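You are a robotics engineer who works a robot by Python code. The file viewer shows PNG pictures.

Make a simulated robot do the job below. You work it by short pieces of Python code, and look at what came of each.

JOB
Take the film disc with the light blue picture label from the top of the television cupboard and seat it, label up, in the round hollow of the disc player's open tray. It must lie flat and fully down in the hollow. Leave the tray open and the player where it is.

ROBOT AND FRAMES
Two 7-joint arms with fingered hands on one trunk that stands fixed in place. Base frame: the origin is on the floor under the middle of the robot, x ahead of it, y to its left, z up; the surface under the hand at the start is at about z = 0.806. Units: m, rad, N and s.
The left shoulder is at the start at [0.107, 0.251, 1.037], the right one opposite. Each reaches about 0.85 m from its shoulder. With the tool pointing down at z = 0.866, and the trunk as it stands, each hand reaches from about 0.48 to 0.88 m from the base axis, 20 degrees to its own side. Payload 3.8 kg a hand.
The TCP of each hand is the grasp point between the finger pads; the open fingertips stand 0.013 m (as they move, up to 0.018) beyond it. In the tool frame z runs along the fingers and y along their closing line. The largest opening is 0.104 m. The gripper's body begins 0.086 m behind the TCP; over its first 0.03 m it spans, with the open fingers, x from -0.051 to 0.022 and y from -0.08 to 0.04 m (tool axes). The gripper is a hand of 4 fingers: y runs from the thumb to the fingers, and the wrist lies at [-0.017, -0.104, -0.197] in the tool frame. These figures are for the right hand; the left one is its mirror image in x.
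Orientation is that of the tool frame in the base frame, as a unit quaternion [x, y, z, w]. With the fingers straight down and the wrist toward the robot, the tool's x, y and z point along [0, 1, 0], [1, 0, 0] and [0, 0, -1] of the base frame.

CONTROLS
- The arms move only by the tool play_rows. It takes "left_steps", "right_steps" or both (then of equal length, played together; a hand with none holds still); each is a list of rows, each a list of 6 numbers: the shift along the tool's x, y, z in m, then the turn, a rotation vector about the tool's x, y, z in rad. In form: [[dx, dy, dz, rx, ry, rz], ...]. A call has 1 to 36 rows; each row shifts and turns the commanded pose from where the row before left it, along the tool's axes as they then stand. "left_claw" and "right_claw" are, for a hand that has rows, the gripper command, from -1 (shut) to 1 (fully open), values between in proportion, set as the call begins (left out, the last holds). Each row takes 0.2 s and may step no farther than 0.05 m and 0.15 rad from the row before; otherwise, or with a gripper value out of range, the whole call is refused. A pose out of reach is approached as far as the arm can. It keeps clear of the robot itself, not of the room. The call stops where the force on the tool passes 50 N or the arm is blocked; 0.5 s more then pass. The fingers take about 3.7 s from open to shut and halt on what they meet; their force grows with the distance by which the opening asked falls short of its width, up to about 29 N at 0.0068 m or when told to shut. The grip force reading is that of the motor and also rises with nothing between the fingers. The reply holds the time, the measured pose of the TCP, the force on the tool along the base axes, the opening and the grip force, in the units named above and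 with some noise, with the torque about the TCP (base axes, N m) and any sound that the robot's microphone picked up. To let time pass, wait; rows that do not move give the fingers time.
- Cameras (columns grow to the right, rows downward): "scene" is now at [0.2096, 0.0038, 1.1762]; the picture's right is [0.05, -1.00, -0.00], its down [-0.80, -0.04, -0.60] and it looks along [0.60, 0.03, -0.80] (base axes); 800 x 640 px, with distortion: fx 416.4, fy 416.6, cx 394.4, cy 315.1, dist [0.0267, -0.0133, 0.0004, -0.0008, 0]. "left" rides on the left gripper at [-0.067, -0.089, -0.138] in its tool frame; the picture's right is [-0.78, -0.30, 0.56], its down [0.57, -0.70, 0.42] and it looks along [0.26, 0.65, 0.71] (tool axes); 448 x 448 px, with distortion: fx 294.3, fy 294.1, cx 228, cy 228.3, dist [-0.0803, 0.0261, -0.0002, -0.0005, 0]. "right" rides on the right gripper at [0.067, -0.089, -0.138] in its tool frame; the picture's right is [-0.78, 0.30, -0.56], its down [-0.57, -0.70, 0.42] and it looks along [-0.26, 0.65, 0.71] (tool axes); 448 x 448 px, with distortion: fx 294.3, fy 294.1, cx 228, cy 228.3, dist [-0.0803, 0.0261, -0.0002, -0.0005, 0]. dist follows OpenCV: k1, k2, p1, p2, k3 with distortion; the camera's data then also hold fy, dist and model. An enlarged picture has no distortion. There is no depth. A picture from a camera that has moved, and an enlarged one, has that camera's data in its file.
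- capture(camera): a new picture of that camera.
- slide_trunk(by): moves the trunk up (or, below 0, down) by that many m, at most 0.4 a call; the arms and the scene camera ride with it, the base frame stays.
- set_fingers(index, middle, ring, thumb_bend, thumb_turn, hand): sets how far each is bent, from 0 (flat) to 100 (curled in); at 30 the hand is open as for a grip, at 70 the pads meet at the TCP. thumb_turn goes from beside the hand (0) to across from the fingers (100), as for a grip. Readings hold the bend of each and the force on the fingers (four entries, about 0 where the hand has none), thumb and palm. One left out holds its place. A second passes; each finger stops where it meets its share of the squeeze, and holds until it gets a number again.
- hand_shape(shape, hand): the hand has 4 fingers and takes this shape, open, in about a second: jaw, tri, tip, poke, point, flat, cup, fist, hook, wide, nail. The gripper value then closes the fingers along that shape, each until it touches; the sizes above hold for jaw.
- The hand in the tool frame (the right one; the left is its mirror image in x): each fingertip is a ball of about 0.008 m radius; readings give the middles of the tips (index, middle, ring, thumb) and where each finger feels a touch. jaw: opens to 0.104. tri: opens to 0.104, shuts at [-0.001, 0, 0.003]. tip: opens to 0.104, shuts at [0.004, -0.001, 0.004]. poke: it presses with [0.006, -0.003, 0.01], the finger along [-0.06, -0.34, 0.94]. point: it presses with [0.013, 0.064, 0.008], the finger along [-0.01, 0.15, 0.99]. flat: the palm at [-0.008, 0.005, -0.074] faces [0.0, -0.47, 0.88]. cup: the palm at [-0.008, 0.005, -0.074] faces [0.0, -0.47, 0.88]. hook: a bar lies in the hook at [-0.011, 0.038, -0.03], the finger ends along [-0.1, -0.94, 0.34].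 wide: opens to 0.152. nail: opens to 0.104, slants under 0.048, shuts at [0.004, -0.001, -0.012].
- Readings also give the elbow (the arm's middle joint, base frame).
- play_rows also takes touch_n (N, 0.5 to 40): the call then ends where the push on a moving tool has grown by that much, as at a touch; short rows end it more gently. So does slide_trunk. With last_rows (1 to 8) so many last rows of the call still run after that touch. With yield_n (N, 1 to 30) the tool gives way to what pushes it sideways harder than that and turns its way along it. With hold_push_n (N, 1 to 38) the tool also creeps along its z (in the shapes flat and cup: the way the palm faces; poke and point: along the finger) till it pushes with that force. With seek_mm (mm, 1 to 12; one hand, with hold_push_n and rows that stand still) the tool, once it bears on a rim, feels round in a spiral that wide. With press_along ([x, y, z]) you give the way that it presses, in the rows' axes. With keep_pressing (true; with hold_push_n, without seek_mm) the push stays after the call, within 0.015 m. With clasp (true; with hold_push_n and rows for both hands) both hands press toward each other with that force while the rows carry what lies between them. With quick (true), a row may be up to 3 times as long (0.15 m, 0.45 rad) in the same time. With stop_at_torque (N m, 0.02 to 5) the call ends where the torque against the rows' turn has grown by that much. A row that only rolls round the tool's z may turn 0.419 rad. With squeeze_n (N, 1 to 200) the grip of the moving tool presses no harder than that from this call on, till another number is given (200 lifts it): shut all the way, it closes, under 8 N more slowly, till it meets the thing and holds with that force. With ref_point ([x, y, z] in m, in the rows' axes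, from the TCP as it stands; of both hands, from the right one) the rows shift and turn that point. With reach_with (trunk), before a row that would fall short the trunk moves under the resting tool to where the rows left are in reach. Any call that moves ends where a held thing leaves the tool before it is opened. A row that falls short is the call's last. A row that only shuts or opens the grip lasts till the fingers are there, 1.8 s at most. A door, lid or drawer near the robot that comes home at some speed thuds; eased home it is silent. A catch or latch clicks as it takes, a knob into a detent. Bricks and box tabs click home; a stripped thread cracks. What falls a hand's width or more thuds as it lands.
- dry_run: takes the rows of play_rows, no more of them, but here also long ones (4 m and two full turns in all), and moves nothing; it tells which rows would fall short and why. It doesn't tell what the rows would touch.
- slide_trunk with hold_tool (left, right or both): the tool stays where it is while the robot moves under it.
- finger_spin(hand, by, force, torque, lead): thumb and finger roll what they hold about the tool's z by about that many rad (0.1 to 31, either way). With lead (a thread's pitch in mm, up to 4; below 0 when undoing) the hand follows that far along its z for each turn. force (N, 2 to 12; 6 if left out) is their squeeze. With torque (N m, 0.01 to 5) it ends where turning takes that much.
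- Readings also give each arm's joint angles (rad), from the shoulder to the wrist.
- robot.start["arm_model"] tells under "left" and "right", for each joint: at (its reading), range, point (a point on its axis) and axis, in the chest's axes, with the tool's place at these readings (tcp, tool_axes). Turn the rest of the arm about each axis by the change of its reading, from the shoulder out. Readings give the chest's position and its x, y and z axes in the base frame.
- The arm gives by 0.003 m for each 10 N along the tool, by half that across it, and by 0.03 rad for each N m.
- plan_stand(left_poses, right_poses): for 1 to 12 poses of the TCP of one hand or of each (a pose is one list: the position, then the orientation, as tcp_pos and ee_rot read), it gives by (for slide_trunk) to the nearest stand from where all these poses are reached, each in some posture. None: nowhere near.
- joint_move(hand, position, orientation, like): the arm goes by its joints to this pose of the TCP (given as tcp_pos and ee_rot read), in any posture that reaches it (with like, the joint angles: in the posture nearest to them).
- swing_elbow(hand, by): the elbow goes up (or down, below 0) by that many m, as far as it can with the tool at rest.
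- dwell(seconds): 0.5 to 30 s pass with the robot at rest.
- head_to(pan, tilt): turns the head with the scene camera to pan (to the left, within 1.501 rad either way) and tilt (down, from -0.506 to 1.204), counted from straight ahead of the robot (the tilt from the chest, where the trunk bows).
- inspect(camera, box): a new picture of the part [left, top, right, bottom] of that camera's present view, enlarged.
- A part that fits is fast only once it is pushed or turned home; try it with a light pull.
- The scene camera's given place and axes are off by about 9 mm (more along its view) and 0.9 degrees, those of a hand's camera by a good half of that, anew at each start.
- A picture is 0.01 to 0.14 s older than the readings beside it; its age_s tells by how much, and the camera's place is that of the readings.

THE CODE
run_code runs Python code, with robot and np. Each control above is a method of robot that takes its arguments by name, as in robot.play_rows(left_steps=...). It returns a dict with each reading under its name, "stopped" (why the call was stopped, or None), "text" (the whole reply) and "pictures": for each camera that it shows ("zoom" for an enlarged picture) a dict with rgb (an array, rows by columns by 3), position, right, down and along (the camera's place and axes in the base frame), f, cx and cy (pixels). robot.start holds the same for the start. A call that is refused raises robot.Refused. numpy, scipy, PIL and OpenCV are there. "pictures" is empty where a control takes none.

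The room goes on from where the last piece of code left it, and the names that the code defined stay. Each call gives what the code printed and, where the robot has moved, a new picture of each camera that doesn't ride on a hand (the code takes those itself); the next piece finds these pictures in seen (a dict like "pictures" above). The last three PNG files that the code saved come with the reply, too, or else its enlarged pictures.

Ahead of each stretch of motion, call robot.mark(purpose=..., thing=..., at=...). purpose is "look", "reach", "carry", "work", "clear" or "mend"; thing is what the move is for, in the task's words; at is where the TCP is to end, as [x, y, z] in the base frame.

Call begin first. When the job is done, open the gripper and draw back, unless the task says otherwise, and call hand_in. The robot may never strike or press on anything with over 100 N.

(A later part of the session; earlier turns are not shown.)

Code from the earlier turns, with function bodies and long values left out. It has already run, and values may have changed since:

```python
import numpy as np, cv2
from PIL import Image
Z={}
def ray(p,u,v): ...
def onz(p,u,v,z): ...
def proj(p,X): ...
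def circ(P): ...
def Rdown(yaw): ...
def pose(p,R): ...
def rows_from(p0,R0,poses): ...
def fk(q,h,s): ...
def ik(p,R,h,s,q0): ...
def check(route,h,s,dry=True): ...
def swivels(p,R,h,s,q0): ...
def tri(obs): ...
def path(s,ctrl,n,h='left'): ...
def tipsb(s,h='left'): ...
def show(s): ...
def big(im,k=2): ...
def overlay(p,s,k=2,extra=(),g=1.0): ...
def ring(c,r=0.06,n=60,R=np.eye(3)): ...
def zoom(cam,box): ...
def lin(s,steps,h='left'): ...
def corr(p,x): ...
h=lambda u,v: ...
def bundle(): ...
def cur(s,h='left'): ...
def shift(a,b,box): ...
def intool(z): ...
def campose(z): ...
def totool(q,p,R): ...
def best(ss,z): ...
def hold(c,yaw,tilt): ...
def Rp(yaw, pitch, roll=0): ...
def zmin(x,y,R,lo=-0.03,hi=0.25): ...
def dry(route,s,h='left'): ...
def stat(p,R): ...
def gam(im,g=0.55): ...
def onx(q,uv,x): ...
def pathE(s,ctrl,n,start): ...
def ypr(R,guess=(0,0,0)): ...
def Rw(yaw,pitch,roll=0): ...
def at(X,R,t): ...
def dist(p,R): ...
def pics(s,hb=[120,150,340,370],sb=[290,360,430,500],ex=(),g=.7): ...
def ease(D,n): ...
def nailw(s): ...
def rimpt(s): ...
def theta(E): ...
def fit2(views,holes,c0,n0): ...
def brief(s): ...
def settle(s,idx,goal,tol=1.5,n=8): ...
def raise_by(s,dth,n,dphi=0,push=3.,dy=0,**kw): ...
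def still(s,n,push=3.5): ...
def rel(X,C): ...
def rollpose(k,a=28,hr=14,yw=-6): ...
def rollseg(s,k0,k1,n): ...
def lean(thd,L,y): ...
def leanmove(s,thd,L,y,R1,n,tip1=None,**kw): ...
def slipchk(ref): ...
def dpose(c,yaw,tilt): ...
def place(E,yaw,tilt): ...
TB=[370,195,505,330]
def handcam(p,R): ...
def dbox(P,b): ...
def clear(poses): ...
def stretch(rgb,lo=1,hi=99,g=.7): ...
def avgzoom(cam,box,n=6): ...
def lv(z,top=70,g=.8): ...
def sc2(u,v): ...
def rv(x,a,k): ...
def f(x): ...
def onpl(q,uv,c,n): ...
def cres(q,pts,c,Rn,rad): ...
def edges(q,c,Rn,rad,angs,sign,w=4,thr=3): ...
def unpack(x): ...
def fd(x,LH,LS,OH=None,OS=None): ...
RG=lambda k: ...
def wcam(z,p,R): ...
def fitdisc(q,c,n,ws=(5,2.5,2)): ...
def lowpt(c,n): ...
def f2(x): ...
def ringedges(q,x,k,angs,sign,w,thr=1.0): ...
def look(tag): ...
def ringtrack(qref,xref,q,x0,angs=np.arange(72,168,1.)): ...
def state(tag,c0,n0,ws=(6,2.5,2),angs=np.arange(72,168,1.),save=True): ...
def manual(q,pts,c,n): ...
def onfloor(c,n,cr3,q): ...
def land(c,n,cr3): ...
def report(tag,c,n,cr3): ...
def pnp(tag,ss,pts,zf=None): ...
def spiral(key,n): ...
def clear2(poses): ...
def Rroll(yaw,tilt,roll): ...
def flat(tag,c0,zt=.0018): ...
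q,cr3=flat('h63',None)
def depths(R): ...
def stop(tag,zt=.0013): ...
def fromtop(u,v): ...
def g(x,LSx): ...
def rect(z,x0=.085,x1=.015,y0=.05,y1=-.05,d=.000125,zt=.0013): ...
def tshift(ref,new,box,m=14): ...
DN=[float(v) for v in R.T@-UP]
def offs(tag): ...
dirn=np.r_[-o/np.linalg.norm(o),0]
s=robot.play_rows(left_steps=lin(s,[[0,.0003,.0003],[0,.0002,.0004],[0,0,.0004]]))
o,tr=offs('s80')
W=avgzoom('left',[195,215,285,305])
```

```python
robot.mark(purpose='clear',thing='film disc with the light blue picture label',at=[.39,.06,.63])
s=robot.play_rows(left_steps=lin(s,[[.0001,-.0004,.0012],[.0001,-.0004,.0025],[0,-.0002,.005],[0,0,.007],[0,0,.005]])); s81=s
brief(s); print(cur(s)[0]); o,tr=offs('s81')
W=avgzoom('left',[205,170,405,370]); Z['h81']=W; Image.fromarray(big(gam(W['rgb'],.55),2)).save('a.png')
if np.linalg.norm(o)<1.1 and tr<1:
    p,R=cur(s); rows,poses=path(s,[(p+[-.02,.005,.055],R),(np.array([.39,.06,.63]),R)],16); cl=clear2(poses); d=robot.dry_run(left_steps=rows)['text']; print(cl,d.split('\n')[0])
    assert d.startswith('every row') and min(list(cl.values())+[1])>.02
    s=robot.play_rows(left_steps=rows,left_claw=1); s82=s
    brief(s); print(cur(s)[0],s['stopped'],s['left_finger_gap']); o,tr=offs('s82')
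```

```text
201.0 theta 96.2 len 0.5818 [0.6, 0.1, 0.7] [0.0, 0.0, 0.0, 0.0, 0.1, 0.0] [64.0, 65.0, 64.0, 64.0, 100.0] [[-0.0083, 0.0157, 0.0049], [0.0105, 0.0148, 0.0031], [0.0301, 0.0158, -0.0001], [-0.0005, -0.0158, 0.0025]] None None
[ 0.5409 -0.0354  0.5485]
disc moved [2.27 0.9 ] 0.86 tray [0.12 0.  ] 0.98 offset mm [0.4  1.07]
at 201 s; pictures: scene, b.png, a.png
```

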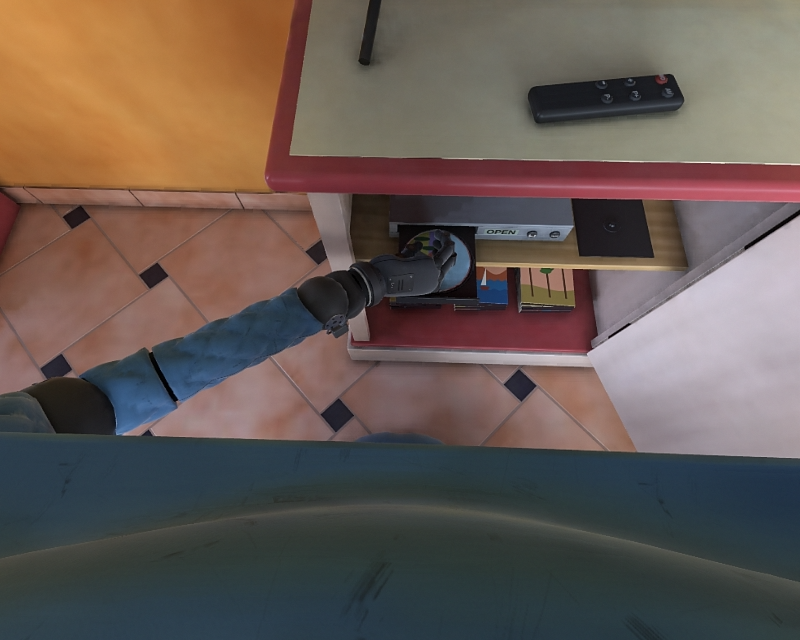

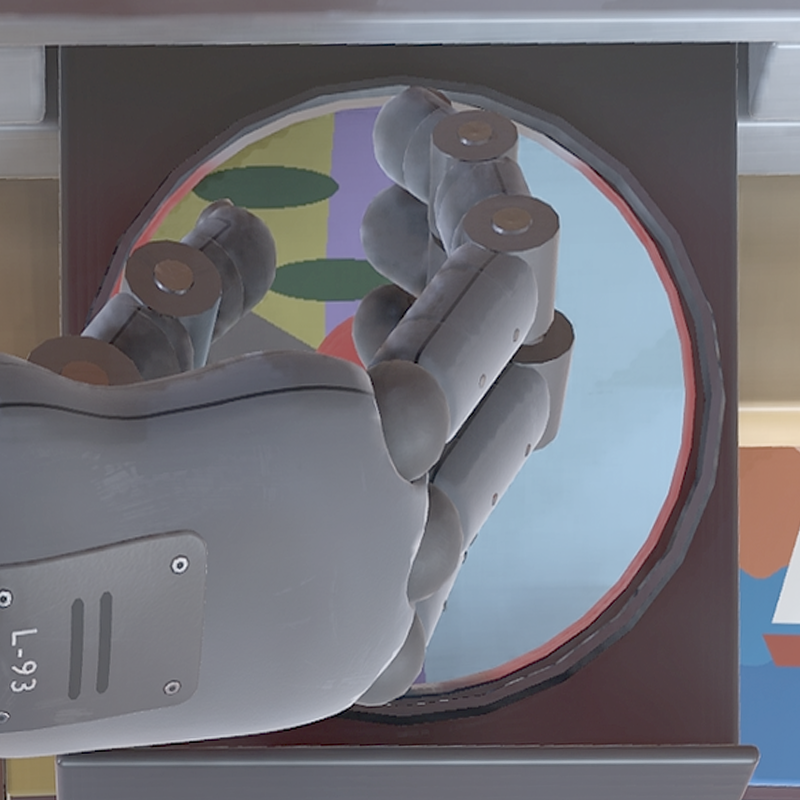

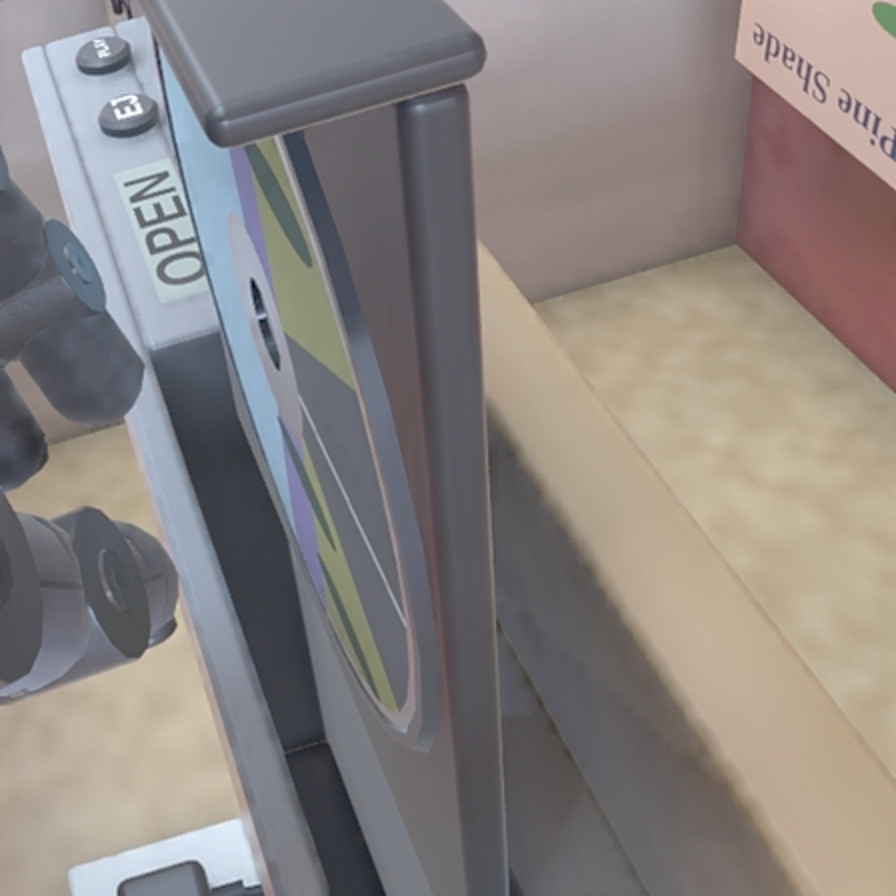

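```python
p,R=cur(s); rows,poses=path(s,[(p+[-.02,.005,.055],R),(np.array([.39,.06,.63]),R)],16); cl=clear2(poses); d=robot.dry_run(left_steps=rows)['text']; print(cl,d.split('\n')[0])
assert d.startswith('every row') and min(list(cl.values())+[1])>.02
s=robot.play_rows(left_steps=rows,left_claw=1); s82=s
brief(s); print(cur(s)[0],s['stopped'],s['left_finger_gap']); o,tr=offs('s82')
p,R=cur(s); hl=robot.capture(camera='left')['pictures']['left']; u=proj(wcam(hl,p,R),ring(cr3,.07)); lo,hi=u.min(0),u.max(0); m=(lo+hi)/2; w=(hi-lo).max()/2+3
W=avgzoom('left',[int(v) for v in np.clip([m[0]-w,m[1]-w,m[0]+w,m[1]+w],0,447)]); Image.fromarray(big(gam(W['rgb'],.55),2)).save('a.png')
zt=avgzoom('scene',TB); Image.fromarray(np.hstack([gam(Z['tray20']['rgb'],.55),gam(zt['rgb'],.55)])).save('c.png')
```

```text
{('fing', 'tray'): 0.0366, ('fing', 'player'): 0.0477, ('thumb', 'tray'): 0.0399, ('thumb', 'stile'): 0.0408, ('thumb', 'player'): 0.0411} every row is in reach
204.4 theta 79.7 len 0.6715 [0.1, 0.2, -0.8] [0.0, 0.0, 0.1, 0.1, 0.1, 0.0] [14.0, 16.0, 12.0, 0.0, 96.0] [[-0.0148, 0.0829, -0.0139], [0.0114, 0.0839, -0.0127], [0.0371, 0.0838, -0.0173], [0.0003, -0.0841, -0.0138]] None None
[0.3922 0.0584 0.629 ] None 0.1519
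disc moved [2.25 0.9 ] 0.97 tray [ 0.11 -0.  ] 0.98 offset mm [0.4  1.08]
at 204 s; pictures: scene, b.png, a.png, c.png
```

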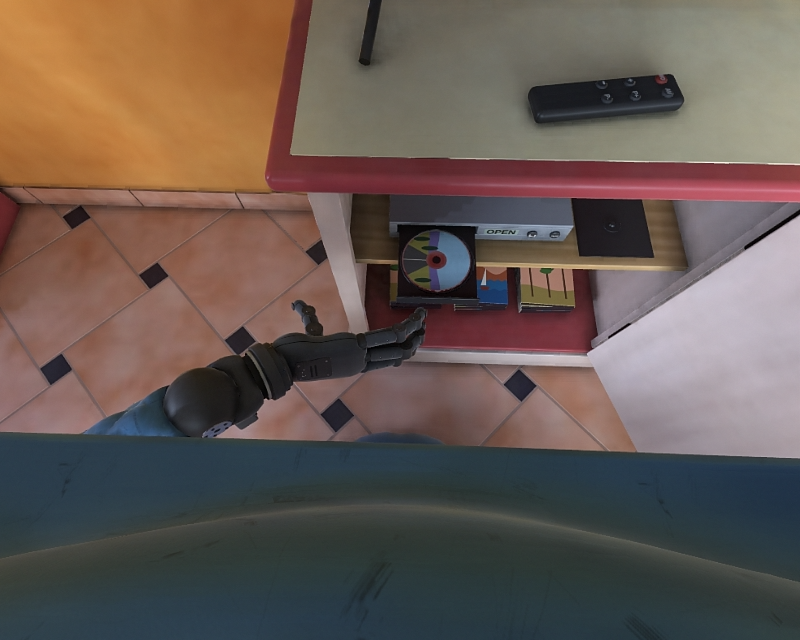

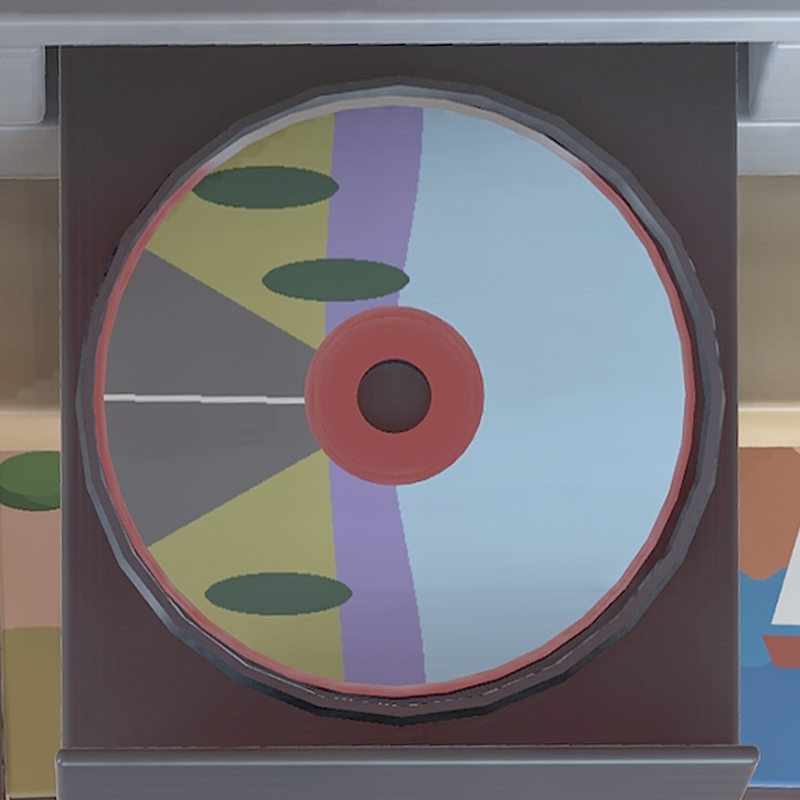

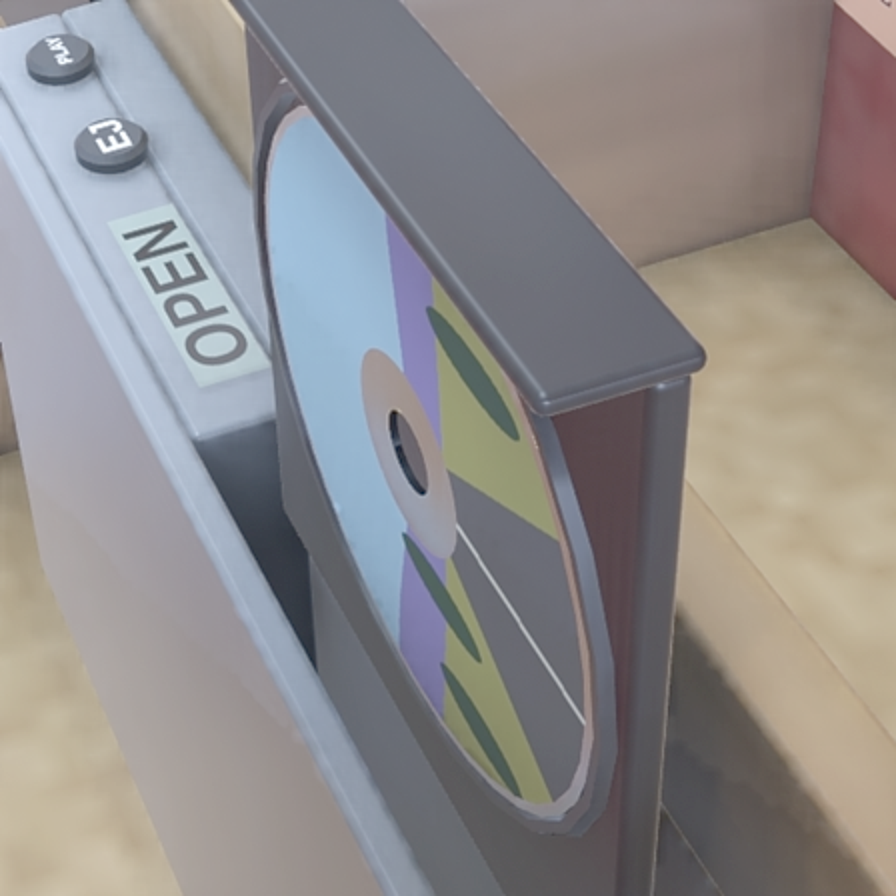

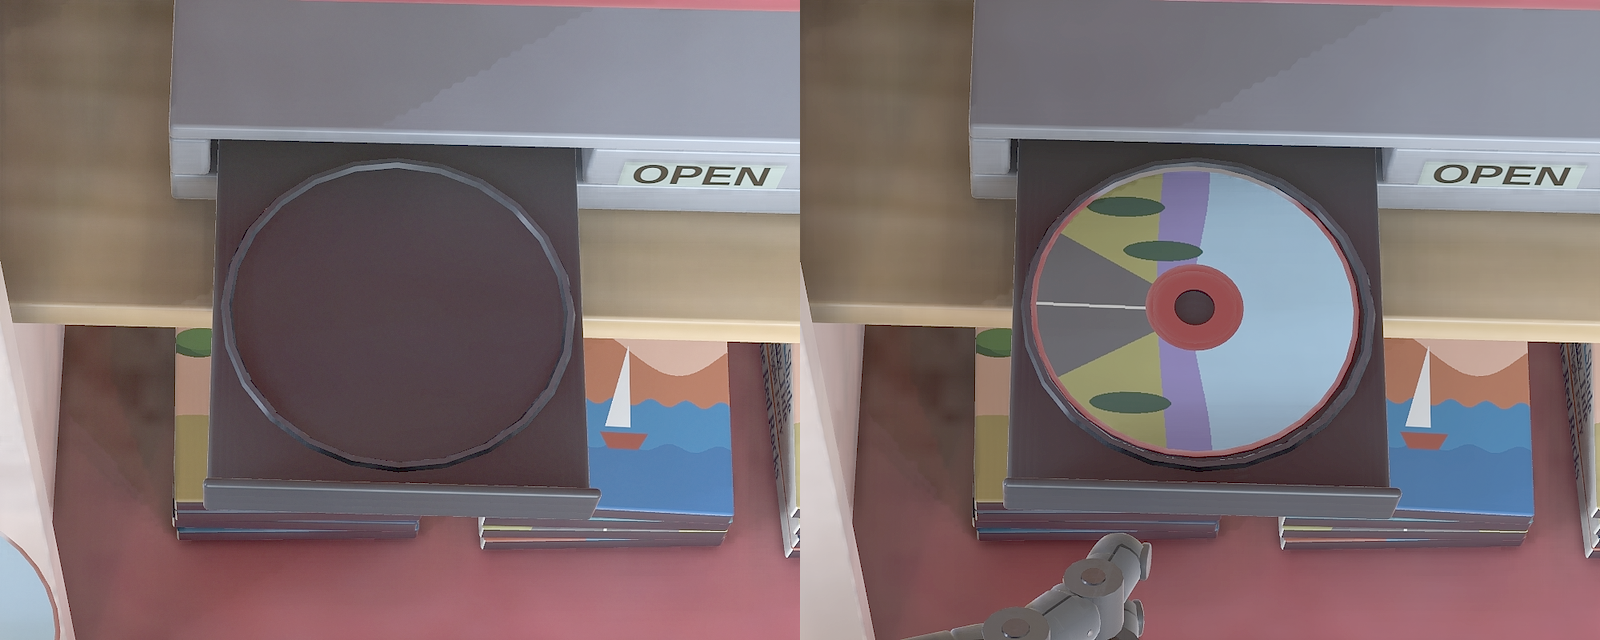

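Request:
hand_in()

```text
Handed in.
```

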